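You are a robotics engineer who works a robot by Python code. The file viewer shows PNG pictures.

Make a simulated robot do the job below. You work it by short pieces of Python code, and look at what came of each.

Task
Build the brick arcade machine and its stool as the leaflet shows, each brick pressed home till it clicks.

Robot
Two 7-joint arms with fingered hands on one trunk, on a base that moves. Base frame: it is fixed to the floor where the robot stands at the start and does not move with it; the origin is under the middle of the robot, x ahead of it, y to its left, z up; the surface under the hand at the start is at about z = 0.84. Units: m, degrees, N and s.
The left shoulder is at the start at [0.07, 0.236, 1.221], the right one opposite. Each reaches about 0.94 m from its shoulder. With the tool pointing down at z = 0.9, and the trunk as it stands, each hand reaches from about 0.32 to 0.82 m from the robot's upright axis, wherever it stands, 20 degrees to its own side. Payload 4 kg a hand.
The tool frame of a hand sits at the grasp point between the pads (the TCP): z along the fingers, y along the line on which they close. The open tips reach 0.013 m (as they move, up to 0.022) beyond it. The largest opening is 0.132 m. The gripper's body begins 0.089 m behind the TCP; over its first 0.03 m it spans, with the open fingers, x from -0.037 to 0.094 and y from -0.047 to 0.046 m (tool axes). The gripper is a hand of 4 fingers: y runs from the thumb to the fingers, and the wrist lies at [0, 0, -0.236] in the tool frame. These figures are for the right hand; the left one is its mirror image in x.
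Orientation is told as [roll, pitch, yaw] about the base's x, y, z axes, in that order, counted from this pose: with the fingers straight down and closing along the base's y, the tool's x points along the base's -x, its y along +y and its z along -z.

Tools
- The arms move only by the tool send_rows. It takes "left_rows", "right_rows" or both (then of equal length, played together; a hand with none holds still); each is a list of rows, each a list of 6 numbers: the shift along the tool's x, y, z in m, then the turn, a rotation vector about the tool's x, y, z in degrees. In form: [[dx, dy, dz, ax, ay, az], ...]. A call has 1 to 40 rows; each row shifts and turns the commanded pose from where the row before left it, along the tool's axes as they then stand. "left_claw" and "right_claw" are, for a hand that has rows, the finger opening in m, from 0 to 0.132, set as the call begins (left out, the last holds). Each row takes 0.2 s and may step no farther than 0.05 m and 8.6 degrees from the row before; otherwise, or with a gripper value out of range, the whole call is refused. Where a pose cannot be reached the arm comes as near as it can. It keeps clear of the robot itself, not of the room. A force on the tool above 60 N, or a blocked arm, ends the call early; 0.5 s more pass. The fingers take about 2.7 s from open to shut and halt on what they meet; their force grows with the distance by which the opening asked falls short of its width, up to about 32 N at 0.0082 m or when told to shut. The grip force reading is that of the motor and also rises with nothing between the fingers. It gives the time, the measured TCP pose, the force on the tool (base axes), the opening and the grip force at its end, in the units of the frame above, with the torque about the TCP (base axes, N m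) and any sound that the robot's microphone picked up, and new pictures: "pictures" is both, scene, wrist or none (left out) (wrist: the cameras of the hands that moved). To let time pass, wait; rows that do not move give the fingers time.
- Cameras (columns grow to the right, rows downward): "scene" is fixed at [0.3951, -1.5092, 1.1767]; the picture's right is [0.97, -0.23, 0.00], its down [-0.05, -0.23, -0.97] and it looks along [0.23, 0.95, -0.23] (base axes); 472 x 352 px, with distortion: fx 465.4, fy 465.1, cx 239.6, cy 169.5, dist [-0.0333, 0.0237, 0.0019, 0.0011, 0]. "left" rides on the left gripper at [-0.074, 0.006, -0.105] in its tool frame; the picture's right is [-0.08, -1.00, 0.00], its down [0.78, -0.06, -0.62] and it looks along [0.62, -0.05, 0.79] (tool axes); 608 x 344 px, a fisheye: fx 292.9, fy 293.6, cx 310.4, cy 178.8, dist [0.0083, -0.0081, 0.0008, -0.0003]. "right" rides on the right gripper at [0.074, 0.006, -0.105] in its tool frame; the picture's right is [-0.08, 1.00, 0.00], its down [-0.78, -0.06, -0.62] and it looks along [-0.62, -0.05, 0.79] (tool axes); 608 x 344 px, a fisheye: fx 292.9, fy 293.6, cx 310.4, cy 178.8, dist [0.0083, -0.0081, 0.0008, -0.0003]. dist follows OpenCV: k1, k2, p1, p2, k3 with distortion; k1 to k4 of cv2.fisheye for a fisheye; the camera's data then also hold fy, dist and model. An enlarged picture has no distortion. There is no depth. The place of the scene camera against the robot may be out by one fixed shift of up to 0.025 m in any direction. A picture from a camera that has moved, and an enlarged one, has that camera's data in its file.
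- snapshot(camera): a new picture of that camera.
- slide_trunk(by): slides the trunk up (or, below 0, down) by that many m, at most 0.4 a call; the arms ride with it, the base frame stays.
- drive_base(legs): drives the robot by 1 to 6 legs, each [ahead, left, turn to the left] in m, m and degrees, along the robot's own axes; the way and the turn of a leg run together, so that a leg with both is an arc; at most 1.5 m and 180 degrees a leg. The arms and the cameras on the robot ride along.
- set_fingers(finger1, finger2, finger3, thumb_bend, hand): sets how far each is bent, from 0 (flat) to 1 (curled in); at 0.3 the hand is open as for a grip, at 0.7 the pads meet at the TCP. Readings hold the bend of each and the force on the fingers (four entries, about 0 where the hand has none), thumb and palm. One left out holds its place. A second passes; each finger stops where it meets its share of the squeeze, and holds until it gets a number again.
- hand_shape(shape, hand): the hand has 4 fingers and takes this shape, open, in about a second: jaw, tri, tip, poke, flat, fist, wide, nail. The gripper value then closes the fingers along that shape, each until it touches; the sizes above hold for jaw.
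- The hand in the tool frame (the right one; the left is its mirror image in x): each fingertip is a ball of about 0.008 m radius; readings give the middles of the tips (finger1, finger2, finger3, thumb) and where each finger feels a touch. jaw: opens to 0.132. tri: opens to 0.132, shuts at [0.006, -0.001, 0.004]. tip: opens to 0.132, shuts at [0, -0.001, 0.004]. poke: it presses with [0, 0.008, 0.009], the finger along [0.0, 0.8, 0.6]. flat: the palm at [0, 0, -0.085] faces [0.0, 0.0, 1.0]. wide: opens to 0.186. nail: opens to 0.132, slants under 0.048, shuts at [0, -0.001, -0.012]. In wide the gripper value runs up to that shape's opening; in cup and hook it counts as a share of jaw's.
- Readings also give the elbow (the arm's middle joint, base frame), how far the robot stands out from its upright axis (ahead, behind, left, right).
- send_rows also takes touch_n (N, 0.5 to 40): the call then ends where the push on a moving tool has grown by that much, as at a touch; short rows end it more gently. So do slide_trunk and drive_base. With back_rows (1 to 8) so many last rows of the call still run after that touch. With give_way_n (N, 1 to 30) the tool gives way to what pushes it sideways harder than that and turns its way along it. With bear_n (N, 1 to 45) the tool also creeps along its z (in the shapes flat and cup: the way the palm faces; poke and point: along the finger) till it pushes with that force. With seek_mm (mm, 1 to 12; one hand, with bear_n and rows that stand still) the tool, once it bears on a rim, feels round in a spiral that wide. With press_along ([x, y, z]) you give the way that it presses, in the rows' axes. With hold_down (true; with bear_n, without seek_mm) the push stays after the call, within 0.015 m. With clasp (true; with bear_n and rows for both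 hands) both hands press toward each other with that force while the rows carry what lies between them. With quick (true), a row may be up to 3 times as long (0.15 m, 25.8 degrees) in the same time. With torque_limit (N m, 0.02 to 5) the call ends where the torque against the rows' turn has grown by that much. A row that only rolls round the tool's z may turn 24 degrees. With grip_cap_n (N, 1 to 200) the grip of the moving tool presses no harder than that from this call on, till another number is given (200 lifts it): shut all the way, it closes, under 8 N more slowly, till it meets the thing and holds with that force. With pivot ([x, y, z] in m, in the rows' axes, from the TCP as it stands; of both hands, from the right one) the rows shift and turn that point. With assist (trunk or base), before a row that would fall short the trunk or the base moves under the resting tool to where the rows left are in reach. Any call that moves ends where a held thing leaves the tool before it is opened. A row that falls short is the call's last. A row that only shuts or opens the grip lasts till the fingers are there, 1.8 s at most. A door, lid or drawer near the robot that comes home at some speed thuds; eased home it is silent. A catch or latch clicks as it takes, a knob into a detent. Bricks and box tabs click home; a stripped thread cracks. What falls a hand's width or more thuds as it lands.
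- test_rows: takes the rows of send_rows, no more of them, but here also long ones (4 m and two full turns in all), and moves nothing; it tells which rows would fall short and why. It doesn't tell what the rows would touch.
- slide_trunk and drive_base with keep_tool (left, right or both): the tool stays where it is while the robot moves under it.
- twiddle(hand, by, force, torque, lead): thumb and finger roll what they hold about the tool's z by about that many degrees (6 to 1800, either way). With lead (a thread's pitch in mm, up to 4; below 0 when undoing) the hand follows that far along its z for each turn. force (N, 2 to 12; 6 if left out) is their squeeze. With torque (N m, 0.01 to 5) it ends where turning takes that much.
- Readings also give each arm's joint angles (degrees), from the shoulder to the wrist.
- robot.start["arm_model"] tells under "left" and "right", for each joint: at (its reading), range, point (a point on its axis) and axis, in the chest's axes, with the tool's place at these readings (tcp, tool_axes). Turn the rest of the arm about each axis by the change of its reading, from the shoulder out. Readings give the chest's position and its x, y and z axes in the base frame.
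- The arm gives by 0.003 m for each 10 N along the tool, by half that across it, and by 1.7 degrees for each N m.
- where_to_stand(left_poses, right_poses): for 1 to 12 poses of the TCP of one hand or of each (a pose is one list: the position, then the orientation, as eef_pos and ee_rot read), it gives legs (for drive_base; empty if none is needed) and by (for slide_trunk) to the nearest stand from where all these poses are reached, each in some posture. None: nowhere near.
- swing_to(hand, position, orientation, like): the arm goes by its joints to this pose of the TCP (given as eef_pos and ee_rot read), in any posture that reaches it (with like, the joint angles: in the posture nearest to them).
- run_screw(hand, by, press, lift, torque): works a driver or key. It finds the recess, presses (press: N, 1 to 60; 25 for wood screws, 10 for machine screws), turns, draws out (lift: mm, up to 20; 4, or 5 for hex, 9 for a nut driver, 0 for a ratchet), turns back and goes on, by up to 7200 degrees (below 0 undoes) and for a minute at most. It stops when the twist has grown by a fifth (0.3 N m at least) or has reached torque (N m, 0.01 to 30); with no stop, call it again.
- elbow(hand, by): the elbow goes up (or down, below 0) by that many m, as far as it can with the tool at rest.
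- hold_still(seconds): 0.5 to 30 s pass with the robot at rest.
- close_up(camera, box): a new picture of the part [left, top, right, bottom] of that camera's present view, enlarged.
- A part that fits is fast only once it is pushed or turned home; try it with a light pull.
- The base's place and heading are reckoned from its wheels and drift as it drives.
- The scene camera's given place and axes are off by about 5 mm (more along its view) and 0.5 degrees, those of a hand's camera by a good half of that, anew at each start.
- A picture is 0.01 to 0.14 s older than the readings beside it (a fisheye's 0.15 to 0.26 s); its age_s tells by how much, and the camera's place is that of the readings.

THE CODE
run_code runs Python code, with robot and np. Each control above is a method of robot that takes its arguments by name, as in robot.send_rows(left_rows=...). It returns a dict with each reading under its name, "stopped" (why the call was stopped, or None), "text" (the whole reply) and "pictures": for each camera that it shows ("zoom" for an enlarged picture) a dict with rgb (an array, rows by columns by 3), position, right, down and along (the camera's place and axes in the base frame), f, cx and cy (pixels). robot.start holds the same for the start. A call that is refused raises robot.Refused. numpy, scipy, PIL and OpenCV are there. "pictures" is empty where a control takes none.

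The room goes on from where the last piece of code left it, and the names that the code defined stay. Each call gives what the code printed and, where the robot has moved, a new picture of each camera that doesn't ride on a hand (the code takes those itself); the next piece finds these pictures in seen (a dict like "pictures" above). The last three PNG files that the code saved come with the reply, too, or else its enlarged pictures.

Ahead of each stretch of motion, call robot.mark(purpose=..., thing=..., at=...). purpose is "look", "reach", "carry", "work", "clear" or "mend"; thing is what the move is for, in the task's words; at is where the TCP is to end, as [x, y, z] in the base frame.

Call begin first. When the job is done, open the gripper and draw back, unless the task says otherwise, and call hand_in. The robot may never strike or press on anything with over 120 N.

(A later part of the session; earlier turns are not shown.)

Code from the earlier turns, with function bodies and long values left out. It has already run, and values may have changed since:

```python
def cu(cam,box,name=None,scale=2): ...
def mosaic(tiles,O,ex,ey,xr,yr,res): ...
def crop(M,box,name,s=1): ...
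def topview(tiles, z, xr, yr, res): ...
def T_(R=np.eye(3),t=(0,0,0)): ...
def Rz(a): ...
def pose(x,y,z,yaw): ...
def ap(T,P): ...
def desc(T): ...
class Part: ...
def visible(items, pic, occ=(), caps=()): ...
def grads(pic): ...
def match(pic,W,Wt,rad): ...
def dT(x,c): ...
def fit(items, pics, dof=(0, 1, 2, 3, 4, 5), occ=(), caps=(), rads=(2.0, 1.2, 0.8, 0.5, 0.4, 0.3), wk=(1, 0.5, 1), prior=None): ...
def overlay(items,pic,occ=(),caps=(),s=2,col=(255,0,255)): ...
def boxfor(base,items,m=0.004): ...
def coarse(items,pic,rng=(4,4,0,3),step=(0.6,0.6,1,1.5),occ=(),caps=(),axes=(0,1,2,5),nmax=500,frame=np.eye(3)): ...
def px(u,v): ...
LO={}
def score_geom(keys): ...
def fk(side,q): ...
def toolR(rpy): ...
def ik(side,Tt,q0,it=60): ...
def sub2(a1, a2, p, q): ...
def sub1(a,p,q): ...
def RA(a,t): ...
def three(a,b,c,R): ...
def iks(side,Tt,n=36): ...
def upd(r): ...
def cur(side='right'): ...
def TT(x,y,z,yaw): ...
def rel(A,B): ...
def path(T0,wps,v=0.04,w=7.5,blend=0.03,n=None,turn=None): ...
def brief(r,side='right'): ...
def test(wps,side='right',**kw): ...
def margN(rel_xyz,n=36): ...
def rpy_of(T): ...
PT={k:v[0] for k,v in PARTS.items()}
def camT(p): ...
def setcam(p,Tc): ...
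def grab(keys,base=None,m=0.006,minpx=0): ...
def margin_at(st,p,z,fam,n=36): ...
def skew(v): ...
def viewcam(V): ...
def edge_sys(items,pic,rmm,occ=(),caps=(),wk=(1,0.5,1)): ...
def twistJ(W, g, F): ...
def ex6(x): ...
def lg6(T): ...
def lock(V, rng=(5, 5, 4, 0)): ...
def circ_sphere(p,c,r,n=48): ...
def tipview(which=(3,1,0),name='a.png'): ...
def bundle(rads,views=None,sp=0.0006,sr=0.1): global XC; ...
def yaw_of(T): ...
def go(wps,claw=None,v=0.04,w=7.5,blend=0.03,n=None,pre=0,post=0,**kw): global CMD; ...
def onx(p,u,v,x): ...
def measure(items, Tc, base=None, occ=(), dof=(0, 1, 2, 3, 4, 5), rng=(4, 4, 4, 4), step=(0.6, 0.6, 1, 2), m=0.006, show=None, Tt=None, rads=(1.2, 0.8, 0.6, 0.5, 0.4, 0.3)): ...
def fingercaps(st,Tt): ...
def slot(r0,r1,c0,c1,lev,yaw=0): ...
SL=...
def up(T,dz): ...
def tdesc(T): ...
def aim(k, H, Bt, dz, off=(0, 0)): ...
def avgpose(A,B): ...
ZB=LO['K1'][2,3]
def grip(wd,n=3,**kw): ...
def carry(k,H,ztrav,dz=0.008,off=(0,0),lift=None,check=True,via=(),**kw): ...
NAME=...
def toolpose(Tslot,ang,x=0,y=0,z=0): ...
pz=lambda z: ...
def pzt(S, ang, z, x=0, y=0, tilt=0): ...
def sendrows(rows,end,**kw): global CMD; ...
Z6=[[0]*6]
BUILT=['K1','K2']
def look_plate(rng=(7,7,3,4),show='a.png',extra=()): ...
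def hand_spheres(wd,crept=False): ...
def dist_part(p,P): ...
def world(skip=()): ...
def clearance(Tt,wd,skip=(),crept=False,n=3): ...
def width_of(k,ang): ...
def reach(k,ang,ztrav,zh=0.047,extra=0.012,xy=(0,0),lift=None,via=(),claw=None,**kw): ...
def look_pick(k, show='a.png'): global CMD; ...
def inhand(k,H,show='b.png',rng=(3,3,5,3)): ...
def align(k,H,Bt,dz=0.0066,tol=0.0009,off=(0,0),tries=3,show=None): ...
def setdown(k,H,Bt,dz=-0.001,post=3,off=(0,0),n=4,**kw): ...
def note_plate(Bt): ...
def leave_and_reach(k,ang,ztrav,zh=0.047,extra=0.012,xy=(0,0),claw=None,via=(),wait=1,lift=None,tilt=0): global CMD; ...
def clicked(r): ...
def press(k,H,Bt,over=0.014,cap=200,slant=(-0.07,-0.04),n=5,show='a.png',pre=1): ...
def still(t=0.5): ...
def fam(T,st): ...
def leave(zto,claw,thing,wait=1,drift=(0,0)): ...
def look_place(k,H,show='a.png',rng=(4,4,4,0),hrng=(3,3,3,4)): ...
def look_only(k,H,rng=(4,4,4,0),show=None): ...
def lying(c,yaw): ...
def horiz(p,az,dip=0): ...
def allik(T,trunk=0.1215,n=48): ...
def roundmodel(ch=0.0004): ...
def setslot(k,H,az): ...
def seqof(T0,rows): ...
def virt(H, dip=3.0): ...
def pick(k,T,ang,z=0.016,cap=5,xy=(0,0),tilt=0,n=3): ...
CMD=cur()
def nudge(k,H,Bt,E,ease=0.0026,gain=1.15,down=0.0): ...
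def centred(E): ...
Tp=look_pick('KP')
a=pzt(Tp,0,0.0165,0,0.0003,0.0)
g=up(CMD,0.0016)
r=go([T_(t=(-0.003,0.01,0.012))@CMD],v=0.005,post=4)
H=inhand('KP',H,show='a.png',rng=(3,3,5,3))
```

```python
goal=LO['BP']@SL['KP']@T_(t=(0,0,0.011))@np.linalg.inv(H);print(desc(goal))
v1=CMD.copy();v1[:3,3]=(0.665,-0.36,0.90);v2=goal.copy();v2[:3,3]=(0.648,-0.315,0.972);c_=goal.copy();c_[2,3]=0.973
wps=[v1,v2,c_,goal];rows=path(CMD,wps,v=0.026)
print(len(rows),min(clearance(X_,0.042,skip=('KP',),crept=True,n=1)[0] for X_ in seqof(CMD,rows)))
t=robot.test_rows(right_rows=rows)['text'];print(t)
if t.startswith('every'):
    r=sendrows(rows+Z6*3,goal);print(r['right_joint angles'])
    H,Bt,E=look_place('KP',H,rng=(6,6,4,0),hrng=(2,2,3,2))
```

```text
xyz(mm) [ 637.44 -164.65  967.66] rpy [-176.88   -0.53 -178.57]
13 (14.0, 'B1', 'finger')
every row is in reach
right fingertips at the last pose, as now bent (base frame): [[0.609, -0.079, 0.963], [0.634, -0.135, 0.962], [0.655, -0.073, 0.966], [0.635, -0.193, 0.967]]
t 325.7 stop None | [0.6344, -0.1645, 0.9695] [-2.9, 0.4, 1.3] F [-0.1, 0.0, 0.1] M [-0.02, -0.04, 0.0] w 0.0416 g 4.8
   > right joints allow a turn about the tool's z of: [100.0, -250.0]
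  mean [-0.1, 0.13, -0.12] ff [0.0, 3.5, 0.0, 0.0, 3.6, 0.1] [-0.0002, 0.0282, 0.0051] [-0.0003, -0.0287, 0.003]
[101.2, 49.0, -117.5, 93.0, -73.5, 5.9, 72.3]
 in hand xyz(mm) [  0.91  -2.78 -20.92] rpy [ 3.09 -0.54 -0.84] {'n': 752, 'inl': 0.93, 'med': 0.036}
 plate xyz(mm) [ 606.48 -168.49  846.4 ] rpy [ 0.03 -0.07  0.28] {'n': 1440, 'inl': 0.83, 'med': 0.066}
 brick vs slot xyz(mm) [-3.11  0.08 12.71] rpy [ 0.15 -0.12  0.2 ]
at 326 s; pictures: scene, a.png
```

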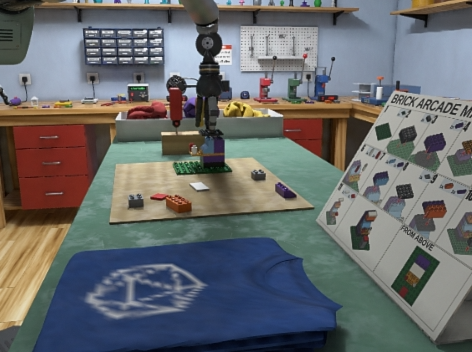

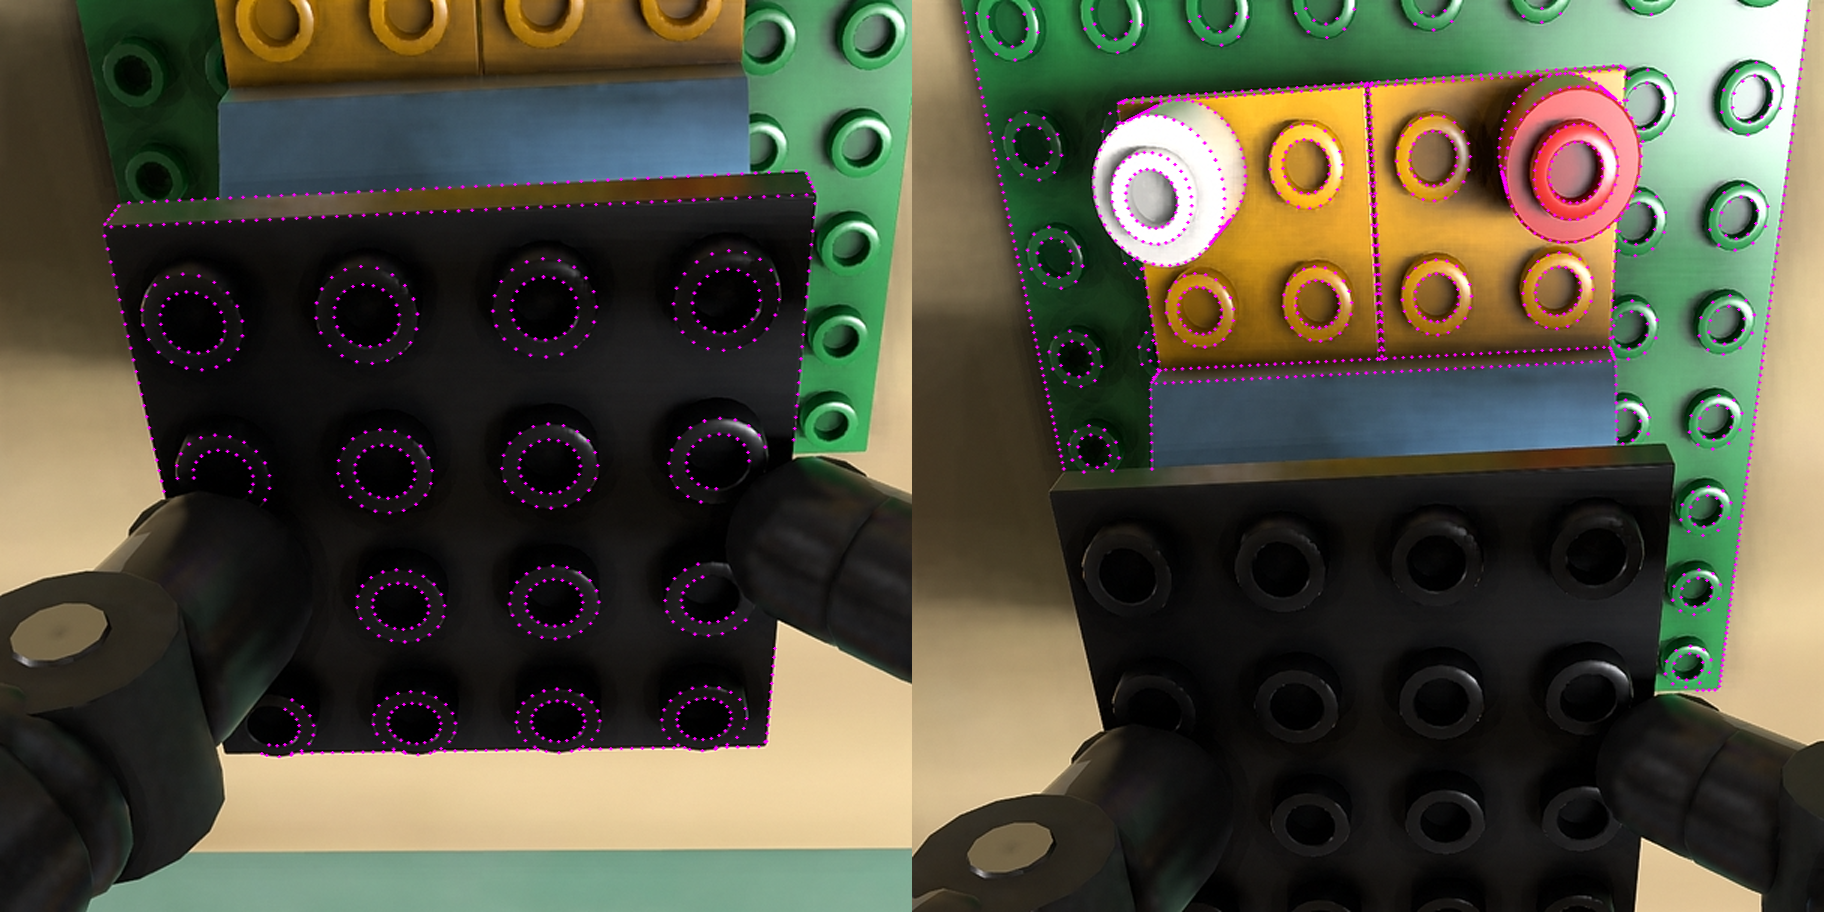

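```python
H,Bt,E=align('KP',H,Bt,dz=0.0062,tol=0.001)
Bfree=CMD@Bt
r=setdown('KP',H,Bt,dz=0.001,post=2,n=3)
H,Bt,E=look_place('KP',H,hrng=(2,2,4,2),show=None);print(centred(E),r.get('right_touch'))
cu('scene',[170,105,249,179],'b.png',1.2)
```

```text
t 326.8 stop None | [0.6383, -0.1656, 0.9627] [-3.0, 0.6, 1.3] F [-0.7, -0.2, 0.3] M [-0.01, 0.03, -0.02] w 0.0416 g 4.6
   > right joints allow a turn about the tool's z of: [100.0, -250.0]
 in hand xyz(mm) [  0.9   -2.78 -20.91] rpy [ 3.09 -0.54 -0.84] {'n': 752, 'inl': 0.94, 'med': 0.034}
 plate xyz(mm) [ 607.63 -168.35  846.23] rpy [ 0.08 -0.    0.3 ] {'n': 1418, 'inl': 0.85, 'med': 0.062}
 brick vs slot xyz(mm) [-0.57 -1.13  6.12] rpy [0.   0.02 0.18]
t 327.9 stop None | [0.6376, -0.1633, 0.9623] [-3.0, 0.6, 1.3] F [0.0, -0.8, -0.1] M [0.0, -0.02, -0.03] w 0.0416 g 4.6
   > right joints allow a turn about the tool's z of: [100.0, -250.0]
 in hand xyz(mm) [  0.91  -2.78 -20.92] rpy [ 3.08 -0.55 -0.84] {'n': 752, 'inl': 0.94, 'med': 0.035}
 plate xyz(mm) [ 606.39 -167.38  846.33] rpy [0.05 0.   0.3 ] {'n': 1409, 'inl': 0.85, 'med': 0.062}
 brick vs slot xyz(mm) [-0.01  0.15  5.61] rpy [0.02 0.01 0.18]
t 329.0 stop None | [0.6365, -0.1635, 0.9587] [-3.2, 0.6, 0.8] F [-0.7, -1.3, 4.9] M [-0.02, 0.02, 0.01] w 0.0416 g 5.0
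   > right joints allow a turn about the tool's z of: [100.0, -250.0]
  mean [0.07, -1.12, 4.63] ff [0.0, 4.5, 0.0, 0.1, 6.0, 0.0] [0.0, 0.0275, 0.0049] [-0.0003, -0.0287, 0.003]
 in hand xyz(mm) [  1.05  -3.09 -20.51] rpy [ 3.1  -1.61 -0.84] {'n': 750, 'inl': 0.95, 'med': 0.038}
 plate xyz(mm) [ 605.29 -167.85  845.45] rpy [-0.07  0.03  0.06] {'n': 1395, 'inl': 0.86, 'med': 0.062}
 brick vs slot xyz(mm) [ 0.06 -0.02  3.35] rpy [-0.03 -1.08 -0.01]
True [None, [-0.0008, 0.0275, 0.0131], None, [0.0017, -0.0313, 0.0127]]
at 329 s; pictures: scene, b.png
```

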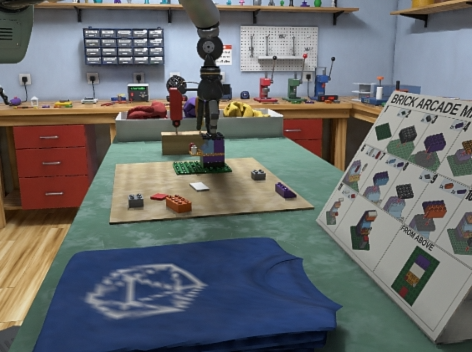

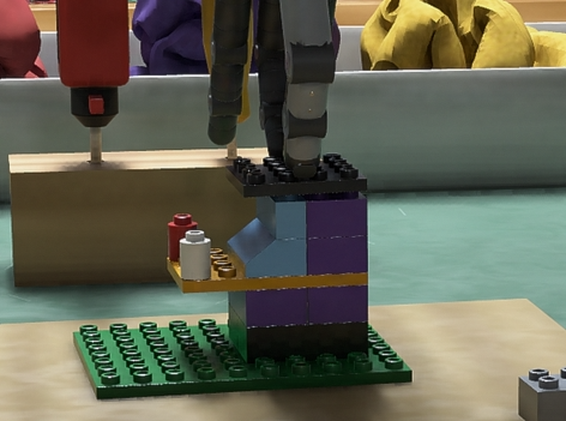

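```python
note_plate(Bt)
S=Bfree@SL['KP'];a=up(CMD,0.002);h=up(a,0.011);top=pzt(S,26.6,0.034,x=0.008,tilt=2.5)
robot.mark(purpose='work',thing=NAME['KP'],at=pzt(S,26.6,0.0186,x=0.008)[:3,3].tolist())
r=sendrows(path(CMD,[a],n=1)+Z6*2+path(a,[h],n=2),h,right_claw=0.053)
r=sendrows(path(CMD,[top],n=5)+Z6*3,top,right_claw=0.0183,grip_cap_n=200)
H=np.linalg.inv(cur())@LO['BP']@SL['KP']@T_(t=(0,0,.0033))
H,Bt,E=look_place('KP',H,hrng=(4,4,4,2));print(r['right_fingertips'])
```

```text
t 330.5 stop None | [0.6381, -0.1631, 0.9701] [-3.2, 0.6, 0.8] F [-0.5, 0.7, -0.4] M [-0.01, -0.02, 0.02] w 0.054 g 0.1
   > right joints allow a turn about the tool's z of: [100.0, -250.0]
  mean None ff [0.0, 0.0, 0.0, 0.0, 0.0, 0.0] [0.0004, 0.034, 0.0049] [0.0003, -0.0377, 0.0027]
t 332.6 stop None | [0.6485, -0.1676, 0.97] [-2.6, 0.1, 26.9] F [0.2, -0.5, 0.1] M [0.01, 0.03, -0.01] w 0.018 g 0.1
   > right joints allow a turn about the tool's z of: [130.0, -220.0]
  mean [-0.07, 0.19, 0.11] ff [0.1, 0.1, 0.0, 0.1, 0.1, 0.1] [0.0, 0.0171, 0.0048] [-0.001, -0.0187, 0.0045]
 in hand xyz(mm) [ -8.09   4.64 -30.54] rpy [  2.53   0.32 -26.75] {'n': 745, 'inl': 0.9, 'med': 0.054}
 plate xyz(mm) [ 607.55 -168.36  846.51] rpy [0.08 0.14 0.23] {'n': 1576, 'inl': 0.73, 'med': 0.091}
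 brick vs slot xyz(mm) [-0.01 -0.02  3.26] rpy [ 0.08 -0.9  -0.07]
[[0.0222, 0.1, -0.0101], [0.0, 0.0171, 0.0048], [-0.0226, 0.0996, -0.0098], [-0.001, -0.0187, 0.0045]]
at 333 s; pictures: scene, a.png
```

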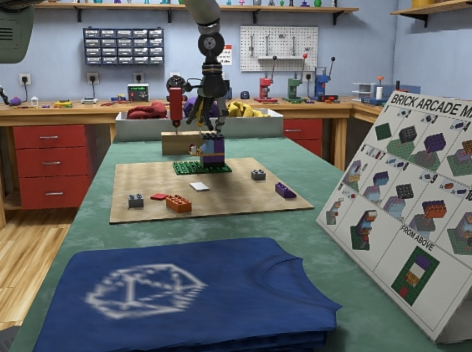

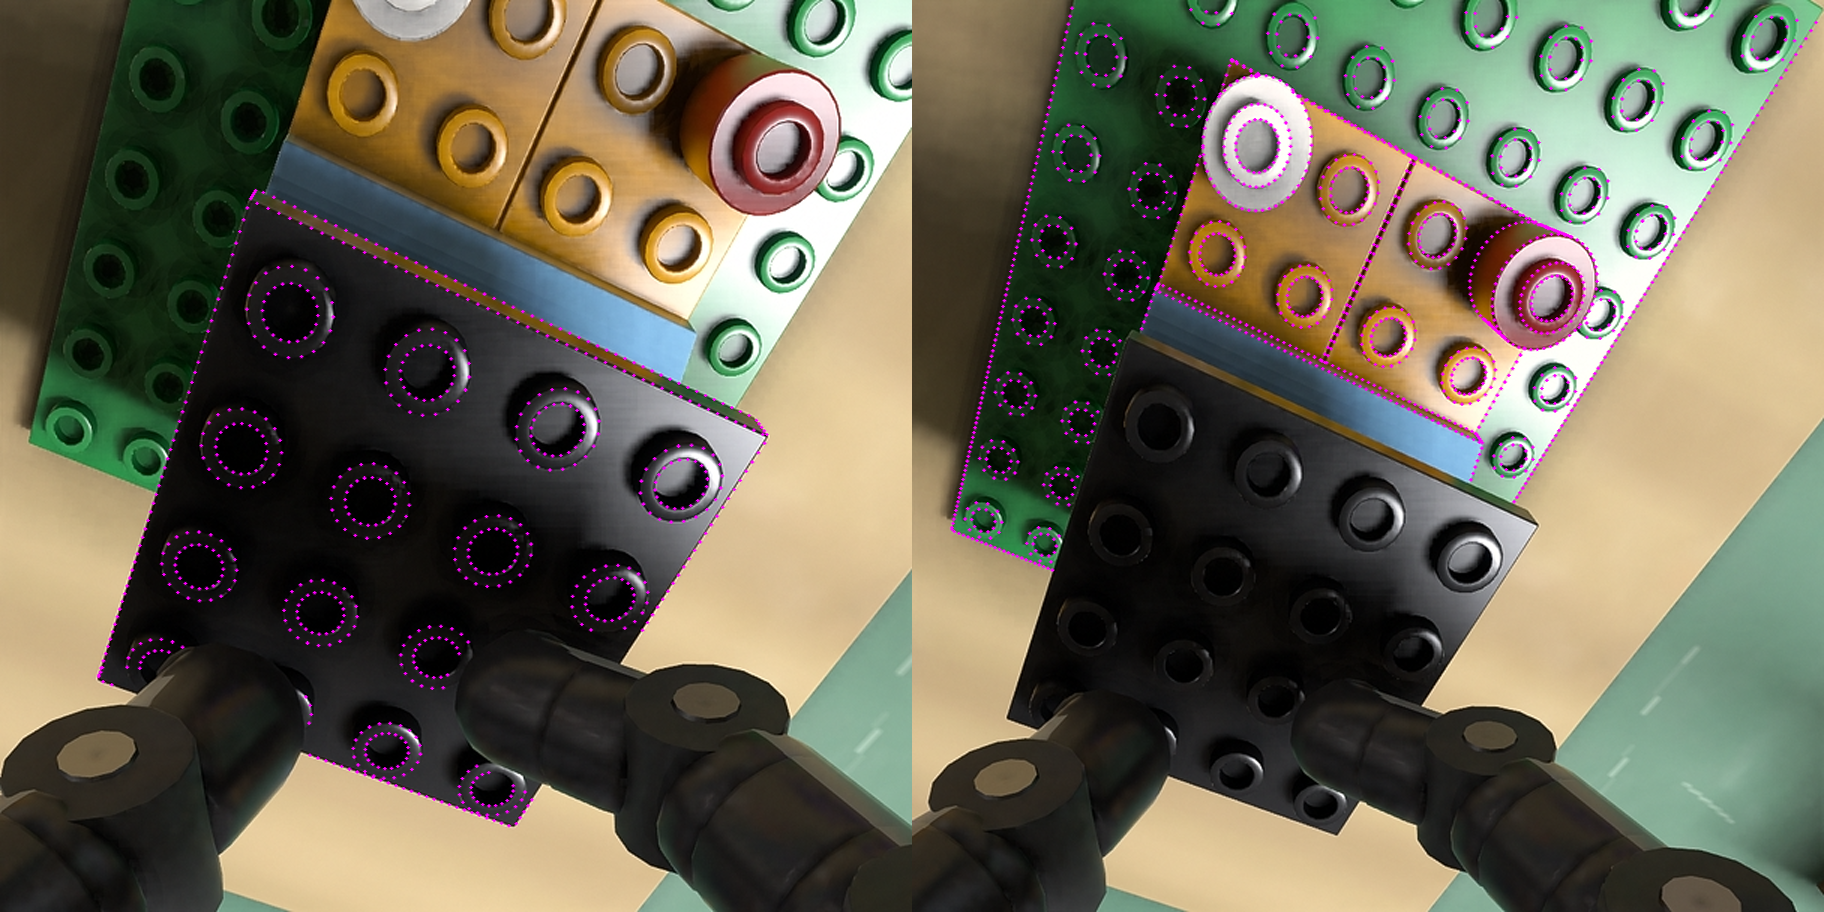

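```python
S=CMD@Bt@SL['KP']
a=pzt(S,26.6,0.0235,x=0.0083,tilt=1.2);g=T_(t=(-0.0005,-0.0012,0))@pzt(S,26.6,0.0025,x=0.0083,tilt=1.2)
r=sendrows(path(CMD,[a],n=2)+path(a,[g],n=7)+Z6*2,g)
H,Bt,E=look_place('KP',np.linalg.inv(cur())@LO['BP']@SL['KP'],hrng=(4,4,5,2),show=None)
cu('scene',[170,105,249,179],'b.png',1.2)
```

```text
t 335.3 stop None | [0.646, -0.1656, 0.954] [-1.5, -0.5, 26.7] F [-2.9, -1.4, 33.6] M [-0.26, -0.12, 0.03] w 0.0222 g 5.0
   > right joints allow a turn about the tool's z of: [130.0, -220.0]
  mean [-1.41, -1.18, 33.88] ff [0.0, 15.4, 0.0, 0.1, 26.7, 0.0] [-0.0002, 0.0127, 0.0024] [-0.0005, -0.0157, 0.0007]
 in hand xyz(mm) [ -7.49   2.63 -17.6 ] rpy [  2.74   1.52 -26.63] {'n': 655, 'inl': 0.88, 'med': 0.054}
 plate xyz(mm) [ 606.23 -167.27  846.12] rpy [-0.14  0.13  0.07] {'n': 1576, 'inl': 0.77, 'med': 0.085}
 brick vs slot xyz(mm) [0.03 0.05 0.63] rpy [ 1.76  0.27 -0.03]
at 335 s; pictures: scene, b.png
```

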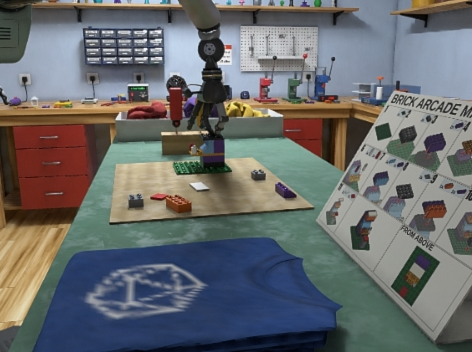

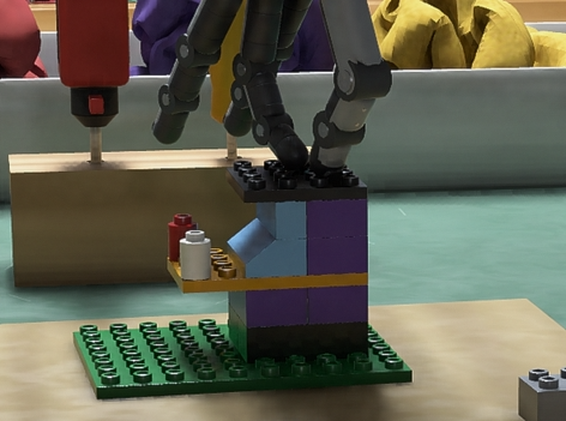

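```python
g=T_(t=(-0.0005,-0.0012,0))@pzt(S,26.6,0.0015,x=0.0083,tilt=6.0)
r=sendrows(path(CMD,[g],n=4)+Z6*2,g);print(r.get('right_touch'),r['right_fingertips'])
H,Bt,E=look_place('KP',np.linalg.inv(cur())@LO['BP']@SL['KP'],hrng=(4,4,5,2))
cu('scene',[170,105,249,179],'b.png',1.2)
```

```text
t 336.6 stop None | [0.646, -0.1642, 0.9536] [-6.0, -0.5, 26.7] F [-1.6, 0.4, 32.4] M [-0.22, -0.03, 0.01] w 0.0225 g 5.4
   > right joints allow a turn about the tool's z of: [130.0, -230.0]
   > heard: click
  mean [-2.6, 0.37, 33.24] ff [0.0, 18.0, 0.0, 0.0, 23.8, 0.0] [0.0006, 0.0114, 0.0001] [0.0002, -0.0165, 0.0023]
[None, [0.0015, 0.0086, 0.009], None, [0.0007, -0.0165, 0.0104]] [[0.023, 0.0943, -0.0063], [0.0006, 0.0114, 0.0001], [-0.023, 0.0926, -0.0046], [0.0002, -0.0165, 0.0023]]
 in hand xyz(mm) [ -7.5    1.4  -17.14] rpy [  5.31   3.17 -26.49] {'n': 638, 'inl': 0.9, 'med': 0.05}
 plate xyz(mm) [ 607.44 -167.99  846.95] rpy [-0.1   0.05  0.05] {'n': 1641, 'inl': 0.78, 'med': 0.09}
 brick vs slot xyz(mm) [ 0.1  -0.06 -0.19] rpy [ 0.27 -0.01 -0.01]
at 337 s; pictures: scene, a.png, b.png
```

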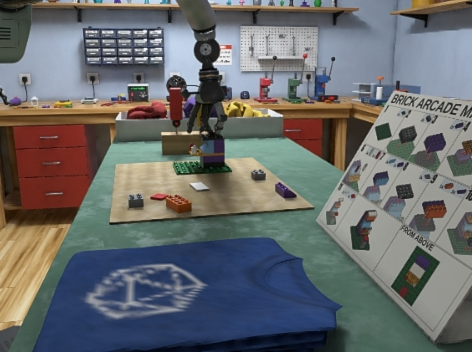

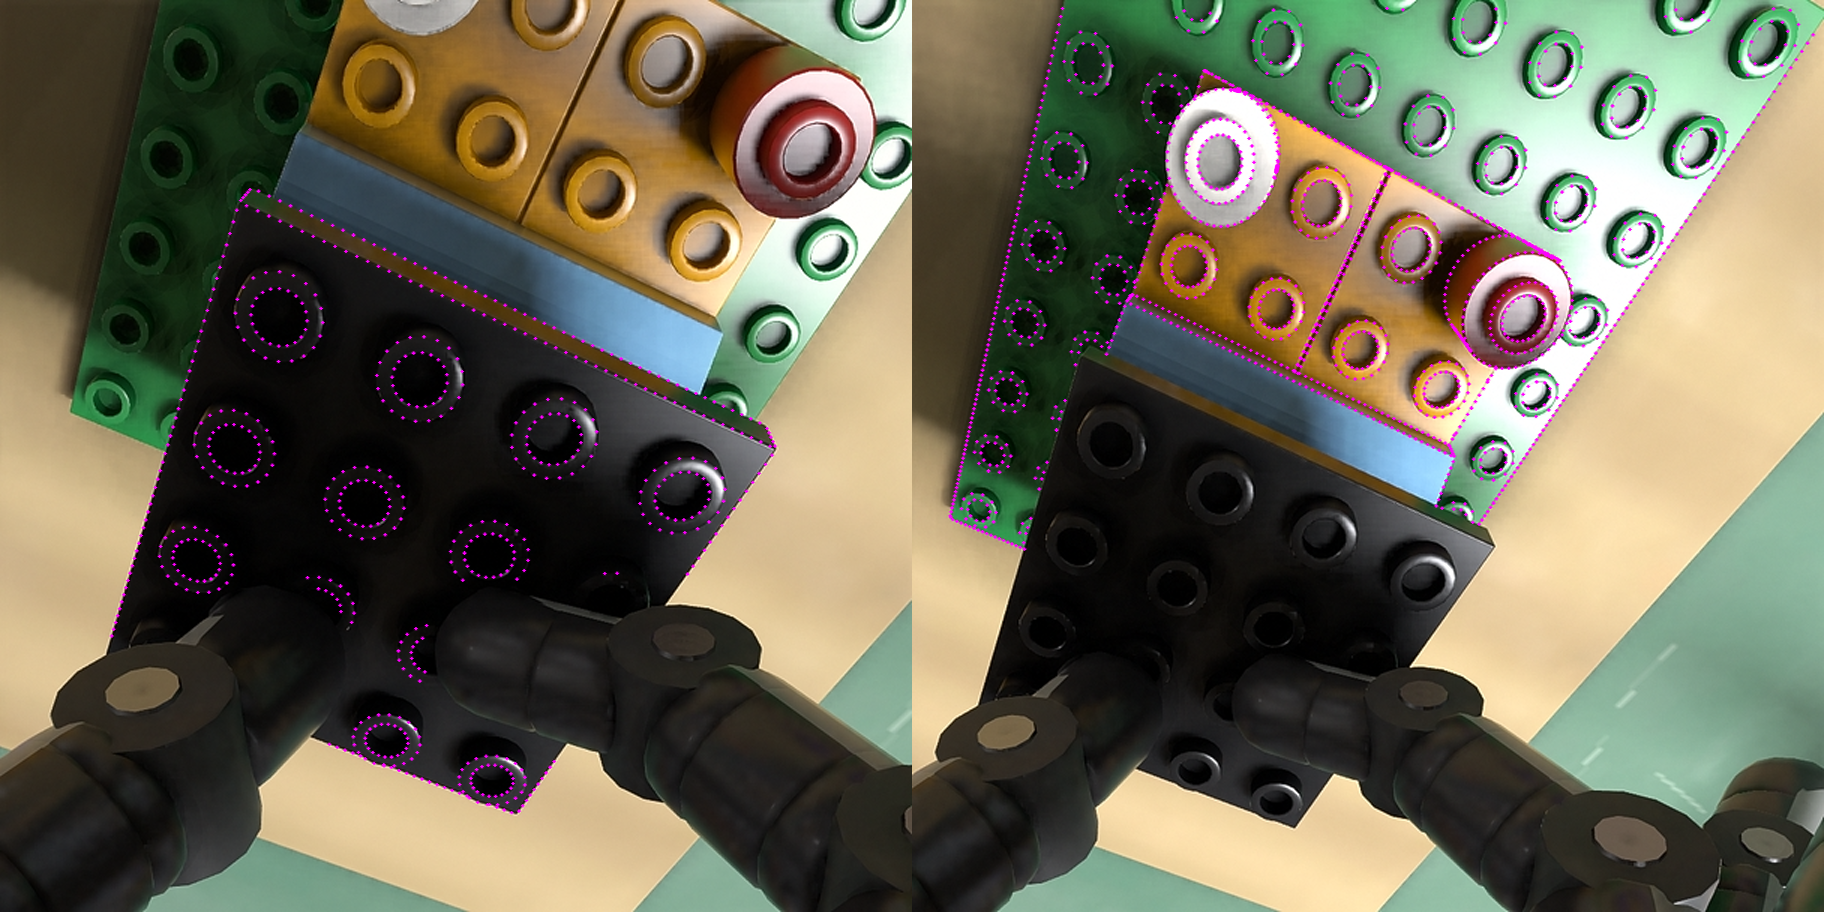

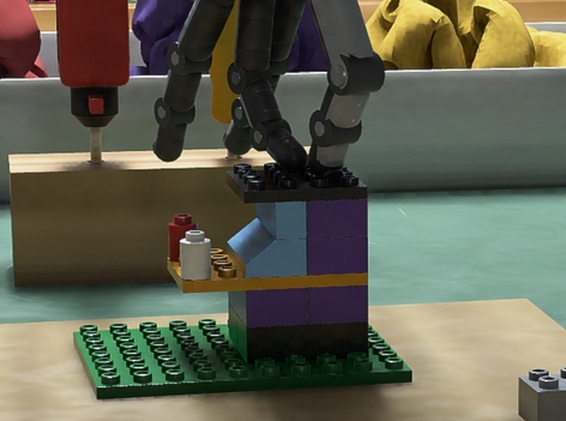

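```python
note_plate(Bt);BUILT.append('KP')
a=pzt(S,26.6,0.034,x=0.0083,tilt=6.0)
T=pzt(LO['PS'],0,0.05,-0.001)
wps=[T_(t=(0.01,-0.06,0.004))@pzt(S,22,0.034,x=0.0083,tilt=3),up(T,0.035),T]
t=robot.test_rows(right_rows=path(CMD,[a])+path(a,wps+[up(T,-0.035)]))['text'];print(t)
if t.startswith('every'):
    robot.mark(purpose='clear',thing=NAME['KP'],at=a[:3,3].tolist())
    r=sendrows(path(CMD,[a],n=5),a,right_claw=0.0225)
    if not r['stopped'] and max(r['right_finger forces'])<0.6:
        robot.mark(purpose='reach',thing=NAME['PS'],at=pzt(LO['PS'],0,0.016)[:3,3].tolist())
        r=go(wps,claw=0.076,post=3)
        Tp=look_pick('PS')
```

```text
every row is in reach
right fingertips at the last pose, as now bent (base frame): [[0.734, -0.384, 0.868], [0.76, -0.466, 0.86], [0.78, -0.384, 0.865], [0.761, -0.494, 0.859]]
t 338.2 stop None | [0.6447, -0.1659, 0.9709] [-5.7, 0.1, 26.8] F [0.2, 0.1, 0.0] M [-0.04, 0.01, 0.03] w 0.0213 g 0.0
   > right joints allow a turn about the tool's z of: [120.0, -230.0]
  mean None ff [0.1, 0.0, 0.0, 0.0, 0.1, 0.0] [0.0004, 0.0196, 0.0061] [-0.0005, -0.0215, 0.0045]
t 341.8 stop None | [0.7603, -0.4773, 0.896] [0.2, 0.1, 1.9] F [-0.9, 0.7, 0.4] M [-0.04, 0.0, -0.01] w 0.0769 g 0.1
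   > right joints allow a turn about the tool's z of: [170.0, -200.0]
 part xyz(mm) [ 764.6  -477.81  846.18] rpy [0.   0.   1.69] {'n': 458, 'inl': 1.0, 'med': 0.039} moved [ 0.4  0.4 -0.1]
at 342 s; pictures: scene, a.png
```

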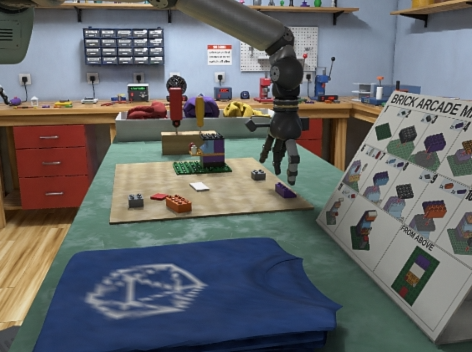

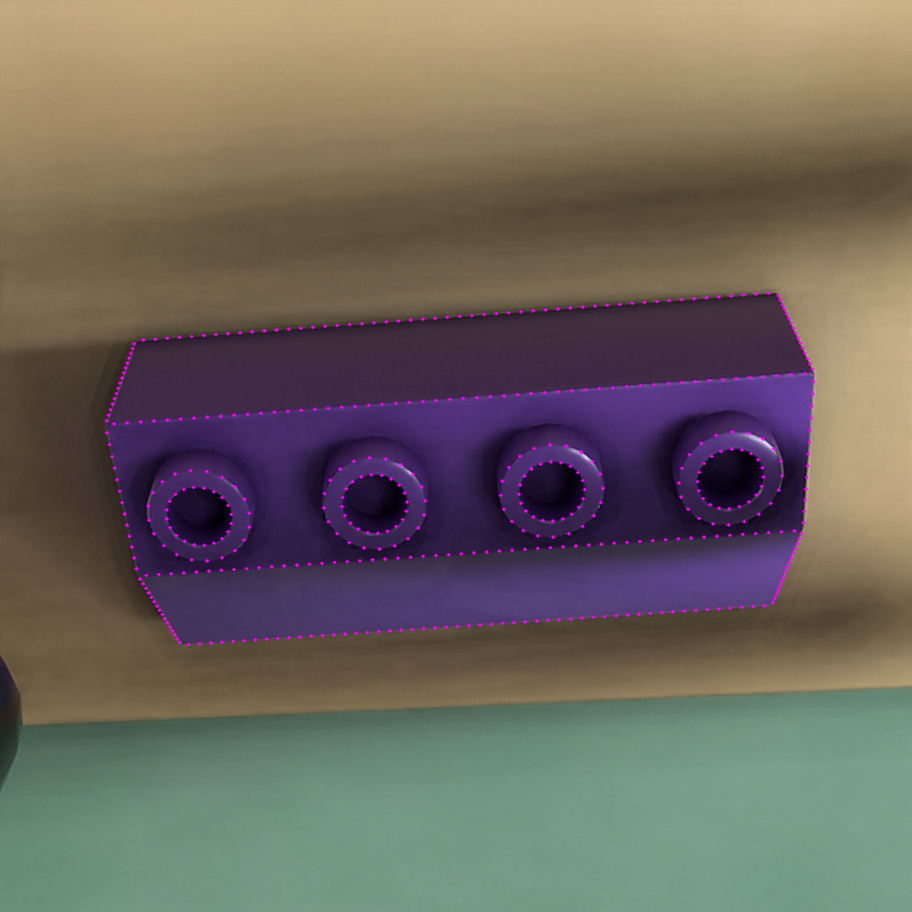

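```python
LO['PS']=Tp
H=pick('PS',Tp,0,z=0.0162,cap=7,xy=(-0.001,0))
H=inhand('PS',H,show=None)
def carry2(k,H,via,dz=0.011,off=(0,0),ztop=None,v=0.032,wd=0.058,**kw):
    goal=LO['BP']@SL[k]@T_(t=(off[0],off[1],dz))@np.linalg.inv(H)
    wps=[]
    for j,p_ in enumerate(via):
        W_=(CMD if j==0 else goal).copy();W_[:3,3]=p_;wps.append(W_)
    c_=goal.copy();c_[2,3]=ztop or goal[2,3]+0.006;wps+=[c_,goal]
    rows=path(CMD,wps,v=v);sq=seqof(CMD,rows)
    pts=PT[k].P[::7];cl=min((dist_part(p_,ap(np.linalg.inv(T)@X_@H,pts)).min(),j) for X_ in sq[1:] for j,p_,T in world((k,)))
    print(len(rows),'hand',min(clearance(X_,wd,skip=(k,),crept=True,n=1)[0] for X_ in sq[1:]),'part',cl)
    t=robot.test_rows(right_rows=rows)['text']
    assert t.startswith('every'),t
    assert cl[0]>0.003
    robot.mark(purpose='carry',thing=NAME[k],at=(LO['BP']@SL[k]@np.linalg.inv(H))[:3,3].tolist())
    return sendrows(rows+Z6*3,goal,**kw)
r=carry2('PS',H,[(0.762,-0.47,0.90),(0.69,-0.36,0.925),(0.665,-0.30,0.978)],grip_cap_n=11)
H,Bt,E=look_place('PS',H,rng=(6,6,4,0))
```

```text
t 343.0 stop None | [0.7635, -0.4782, 0.8635] [0.2, 0.1, 1.8] F [0.1, 0.1, -0.6] M [-0.04, 0.01, 0.0] w 0.0769 g 0.0
   > right joints allow a turn about the tool's z of: [200.0, -200.0]
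t 345.1 stop None | [0.7635, -0.4783, 0.8635] [0.2, 0.1, 1.9] F [-0.1, 0.5, 0.4] M [0.0, 0.01, -0.02] w 0.059 g 6.6
   > right joints allow a turn about the tool's z of: [200.0, -200.0]
  mean [0.13, 0.03, 0.19] ff [0.1, 6.2, 0.1, 0.1, 6.2, 0.0] [[0.0229, 0.0842, -0.0003], [0.0004, 0.0369, 0.0046], [-0.0236, 0.0895, -0.0012], [-0.0004, -0.0401, 0.0026]] [None, [-0.0002, 0.0307, 0.0053], None, [-0.0005, -0.0331, 0.0026]]
 in hand xyz(mm) [  1.7   -0.33 -16.  ] rpy [-0.06 -0.38 -0.16] {'n': 439, 'inl': 0.98, 'med': 0.04}
14 hand (12.6, 'KP', 'finger') part (np.float64(0.00756608066957238), 'KP')
t 349.4 stop None | [0.654, -0.1703, 0.9698] [0.1, 0.5, 0.1] F [0.6, 0.2, 0.1] M [0.01, 0.01, 0.02] w 0.0721 g 11.1
   > right joints allow a turn about the tool's z of: [100.0, -250.0]
  mean [0.08, -0.11, -0.02] ff [0.0, 10.7, 0.0, 0.0, 10.7, 0.0] [0.0004, 0.0369, 0.0046] [-0.0001, -0.0392, 0.0026]
 in hand xyz(mm) [  1.75  -0.05 -15.53] rpy [-0.78 -0.35 -0.16] {'n': 435, 'inl': 0.99, 'med': 0.027}
 plate xyz(mm) [ 607.57 -169.11  845.77] rpy [-0.03  0.1   0.14] {'n': 1696, 'inl': 0.86, 'med': 0.07}
 brick vs slot xyz(mm) [-0.16 -1.38 12.57] rpy [-0.65  0.05 -0.19]
at 349 s; pictures: scene, a.png
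```

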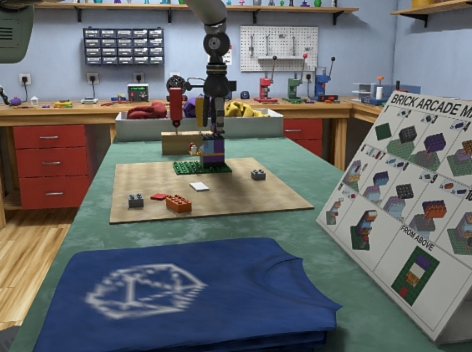

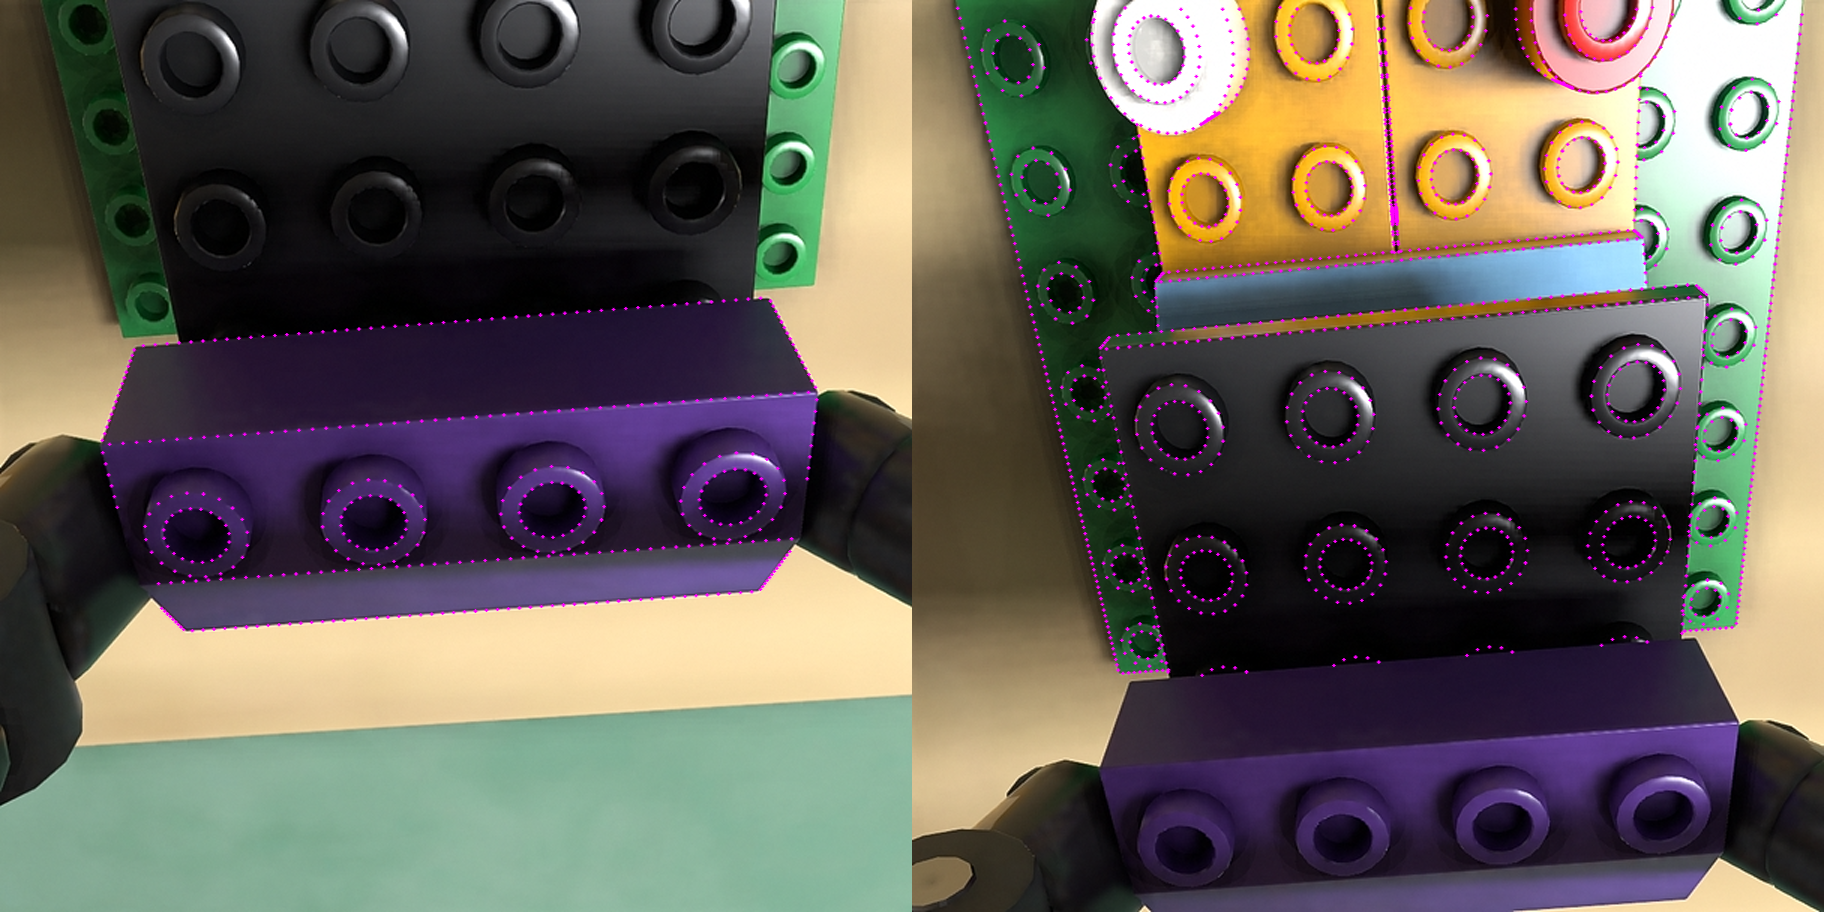

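```python
H,Bt,E=align('PS',H,Bt,tol=0.0011)
r=setdown('PS',H,Bt,dz=0.0005)
H,Bt,E=look_place('PS',H,hrng=(1.5,1.5,3,2),show=None)
if not centred(E) and np.hypot(E[0,3],E[1,3])<0.002 and E[2,3]>0.0038: H,Bt,E=nudge('PS',H,Bt,E)
if centred(E):
    r,H,Bt,E=press('PS',H,Bt,over=0.015,show=None,slant=(-0.035,-0.06))
cu('scene',[170,105,249,179],'b.png',1.2)
```

```text
t 350.5 stop None | [0.6537, -0.1673, 0.9631] [0.6, 0.3, 0.7] F [0.2, -0.4, -0.2] M [-0.03, 0.03, 0.02] w 0.0721 g 10.8
   > right joints allow a turn about the tool's z of: [100.0, -250.0]
 in hand xyz(mm) [  1.77  -0.06 -15.63] rpy [-0.75 -0.33 -0.14] {'n': 435, 'inl': 0.99, 'med': 0.027}
 plate xyz(mm) [ 606.35 -166.78  846.32] rpy [ 0.09 -0.02  0.21] {'n': 1618, 'inl': 0.85, 'med': 0.075}
 brick vs slot xyz(mm) [ 1.06 -0.41  5.13] rpy [-0.24 -0.01  0.35]
t 351.6 stop None | [0.6526, -0.1676, 0.9626] [1.1, 0.3, 0.0] F [1.2, 0.5, 0.9] M [0.01, -0.02, -0.03] w 0.0721 g 11.1
   > right joints allow a turn about the tool's z of: [100.0, -250.0]
 in hand xyz(mm) [  1.77  -0.06 -15.63] rpy [-0.76 -0.34 -0.15] {'n': 435, 'inl': 0.99, 'med': 0.028}
 plate xyz(mm) [ 606.56 -166.66  844.76] rpy [0.18 0.09 0.11] {'n': 1672, 'inl': 0.85, 'med': 0.073}
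 brick vs slot xyz(mm) [-0.43 -0.47  6.28] rpy [ 0.15 -0.13 -0.26]
t 353.1 stop None | [0.654, -0.1659, 0.961] [1.0, 0.2, 0.0] F [-1.1, -2.3, 6.2] M [-0.07, 0.02, -0.02] w 0.0723 g 11.3
   > right joints allow a turn about the tool's z of: [110.0, -250.0]
  mean [-0.68, -1.58, 5.79] ff [0.1, 10.7, 0.0, 0.0, 12.3, 0.0] [0.0002, 0.0361, 0.0052] [-0.0001, -0.0392, 0.0026]
 in hand xyz(mm) [  1.72  -0.22 -14.95] rpy [-0.9  -0.35 -0.19] {'n': 433, 'inl': 0.99, 'med': 0.026}
 plate xyz(mm) [ 607.67 -167.13  846.13] rpy [0.15 0.03 0.06] {'n': 1640, 'inl': 0.86, 'med': 0.076}
 brick vs slot xyz(mm) [-0.06  1.49  3.93] rpy [-0.05 -0.18 -0.26]
t 354.4 stop None | [0.653, -0.1663, 0.9612] [1.0, 0.2, 0.1] F [-0.8, 1.5, 4.5] M [-0.04, 0.03, 0.0] w 0.0724 g 11.6
   > right joints allow a turn about the tool's z of: [110.0, -250.0]
  mean [0.18, 0.77, 5.3] ff [0.1, 11.9, 0.1, 0.1, 11.1, 0.0] [-0.0006, 0.0382, 0.0046] [-0.0001, -0.0392, 0.0026]
 in hand xyz(mm) [  1.76  -0.03 -14.95] rpy [-1.09 -0.36 -0.08] {'n': 445, 'inl': 0.99, 'med': 0.024}
 plate xyz(mm) [ 606.56 -166.94  846.31] rpy [0.1  0.03 0.11] {'n': 1628, 'inl': 0.87, 'med': 0.074}
 brick vs slot xyz(mm) [0.09 0.95 3.96] rpy [-0.18 -0.19 -0.1 ]
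at 354 s; pictures: scene, b.png
```

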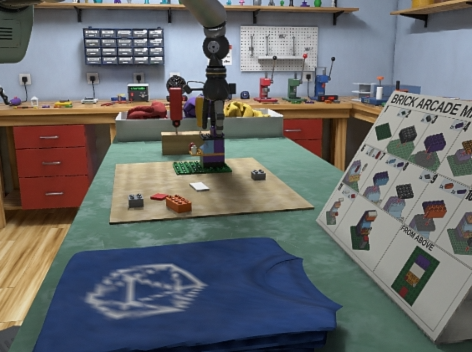

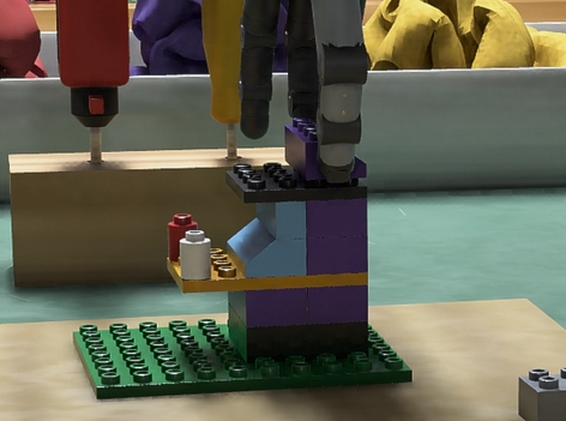

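```python
H,Bt,E=nudge('PS',H,Bt,E,ease=0.0024,gain=0.9)
if centred(E):
    r,H,Bt,E=press('PS',H,Bt,over=0.015,show=None,slant=(-0.035,-0.05))
cu('scene',[170,105,249,179],'b.png',1.2)
```

```text
t 355.7 stop None | [0.6535, -0.1685, 0.9597] [1.0, 0.2, 0.0] F [-0.6, -1.2, 3.7] M [-0.02, -0.02, -0.03] w 0.0713 g 11.2
   > right joints allow a turn about the tool's z of: [110.0, -250.0]
  mean [-0.1, -0.83, 4.65] ff [0.1, 10.1, 0.1, 0.0, 10.8, 0.1] [-0.0004, 0.0354, 0.0053] [-0.0004, -0.0388, 0.0025]
 in hand xyz(mm) [  1.79  -1.25 -14.84] rpy [-0.73 -0.53 -0.21] {'n': 430, 'inl': 0.99, 'med': 0.026}
 plate xyz(mm) [ 607.06 -169.19  845.5 ] rpy [ 0.06  0.04 -0.28] {'n': 1657, 'inl': 0.87, 'med': 0.074}
 brick vs slot xyz(mm) [0.12 0.04 3.36] rpy [ 0.21 -0.36  0.06]
t 357.4 stop None | [0.6532, -0.1679, 0.9554] [0.8, 0.1, 0.1] F [-0.4, -4.7, 25.2] M [-0.08, -0.04, -0.04] w 0.0549 g 31.9
   > right joints allow a turn about the tool's z of: [110.0, -250.0]
   > heard: click
  mean [0.11, -4.45, 24.36] ff [0.0, 31.2, 0.1, 0.1, 35.7, 0.1] [0.0001, 0.0346, 0.0041] [0.0002, -0.0373, 0.0036]
 in hand xyz(mm) [  1.77  -1.08 -13.36] rpy [-0.57 -0.23 -0.39] {'n': 423, 'inl': 0.96, 'med': 0.033}
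 plate xyz(mm) [ 606.74 -168.26  846.2 ] rpy [ 0.15  0.07 -0.37] {'n': 1605, 'inl': 0.88, 'med': 0.075}
 brick vs slot xyz(mm) [ 0.1   0.03 -0.12] rpy [ 0.08 -0.19  0.08]
at 357 s; pictures: scene, b.png
```

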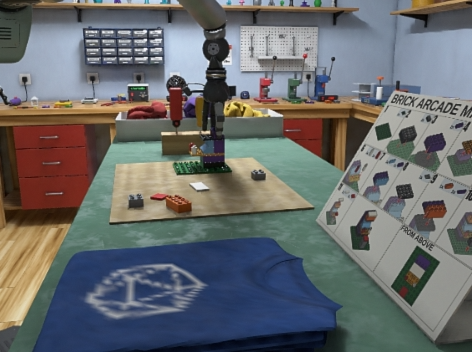

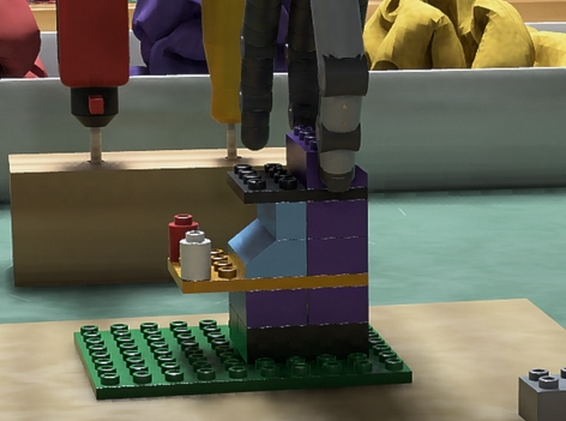

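```python
note_plate(Bt);BUILT.append('PS')
def leave2(k,ang,via,zh=0.047,claw=None,xy=(0,0),tilt=0,wait=1,rise=0.012,v=0.04):
    un=cur();un[2,3]-=0.0005;dz=un[2,3]-CMD[2,3];start=up(un,-dz);h=up(un,rise)
    T=pzt(LO[k],ang,zh,xy[0],xy[1],tilt);wd=float(claw or width_of(k,ang)+0.012)
    r2=path(h,[*via,T],blend=0.025,v=v);rows=path(start,[un],n=2)+Z6*wait+path(un,[h],n=1)+r2+Z6*3
    print(len(rows),[clearance(X_,wd,n=1)[0] for X_ in seqof(h,r2)])
    t=robot.test_rows(right_rows=rows)['text'];assert t.startswith('every'),t
    assert min(clearance(X_,wd,n=1)[0][0] for X_ in seqof(h,r2))>4
    robot.mark(purpose='reach',thing=NAME[k],at=toolpose(LO[k],ang,xy[0],xy[1],0.016)[:3,3].tolist())
    return sendrows(rows,T,right_claw=wd)
LO['OR']=pose(LO['OR'][0,3]-0.002,LO['OR'][1,3]-0.001,ZB,yaw_of(LO['OR']))
r=leave2('OR',0,[TT(0.635,-0.168,0.982,0),TT(0.585,-0.175,0.982,2),TT(0.55,-0.31,0.965,8),TT(0.503,-0.52,0.925,20)],zh=0.05,claw=0.078)
Tp=look_pick('OR');LO['OR']=Tp
print(clearance(pzt(Tp,0,0.017,0,0,-1),0.058,skip=('OR',),crept=True))
```

```text
20 [(12.3, 'PS', 'finger'), (27.9, 'KP', 'finger'), (36.4, 'KP', 'finger'), (40.3, 'KP', 'spare'), (44.6, 'KP', 'spare'), (51.4, 'KP', 'spare'), (67.9, 'RW', 'spare'), (88.8, 'TW', 'thumb'), (74.8, 'OR', 'thumb'), (58.6, 'OR', 'thumb'), (47.8, 'OR', 'thumb'), (33.4, 'OR', 'thumb'), (21.3, 'OR', 'finger')]
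t 362.1 stop None | [0.5015, -0.5296, 0.8968] [0.2, 0.3, 20.3] F [0.4, -0.5, -0.5] M [0.0, -0.03, -0.01] w 0.0784 g 0.2
   > right joints allow a turn about the tool's z of: [170.0, -180.0]
  mean [-0.36, -0.27, 0.02] ff [0.0, 0.0, 0.1, 0.0, 0.0, 0.0] [-0.0008, 0.0477, 0.0054] [-0.001, -0.049, 0.0032]
 part xyz(mm) [ 502.09 -526.7   846.17] rpy [ 0.    0.   20.14] {'n': 561, 'inl': 0.92, 'med': 0.037} moved [ 0.   1.2 -0.1]
[(3.6, 'TR', 'crept'), (17.0, 'G2', 'crept'), (65.0, 'TW', 'crept')]
at 362 s; pictures: scene, a.png
```

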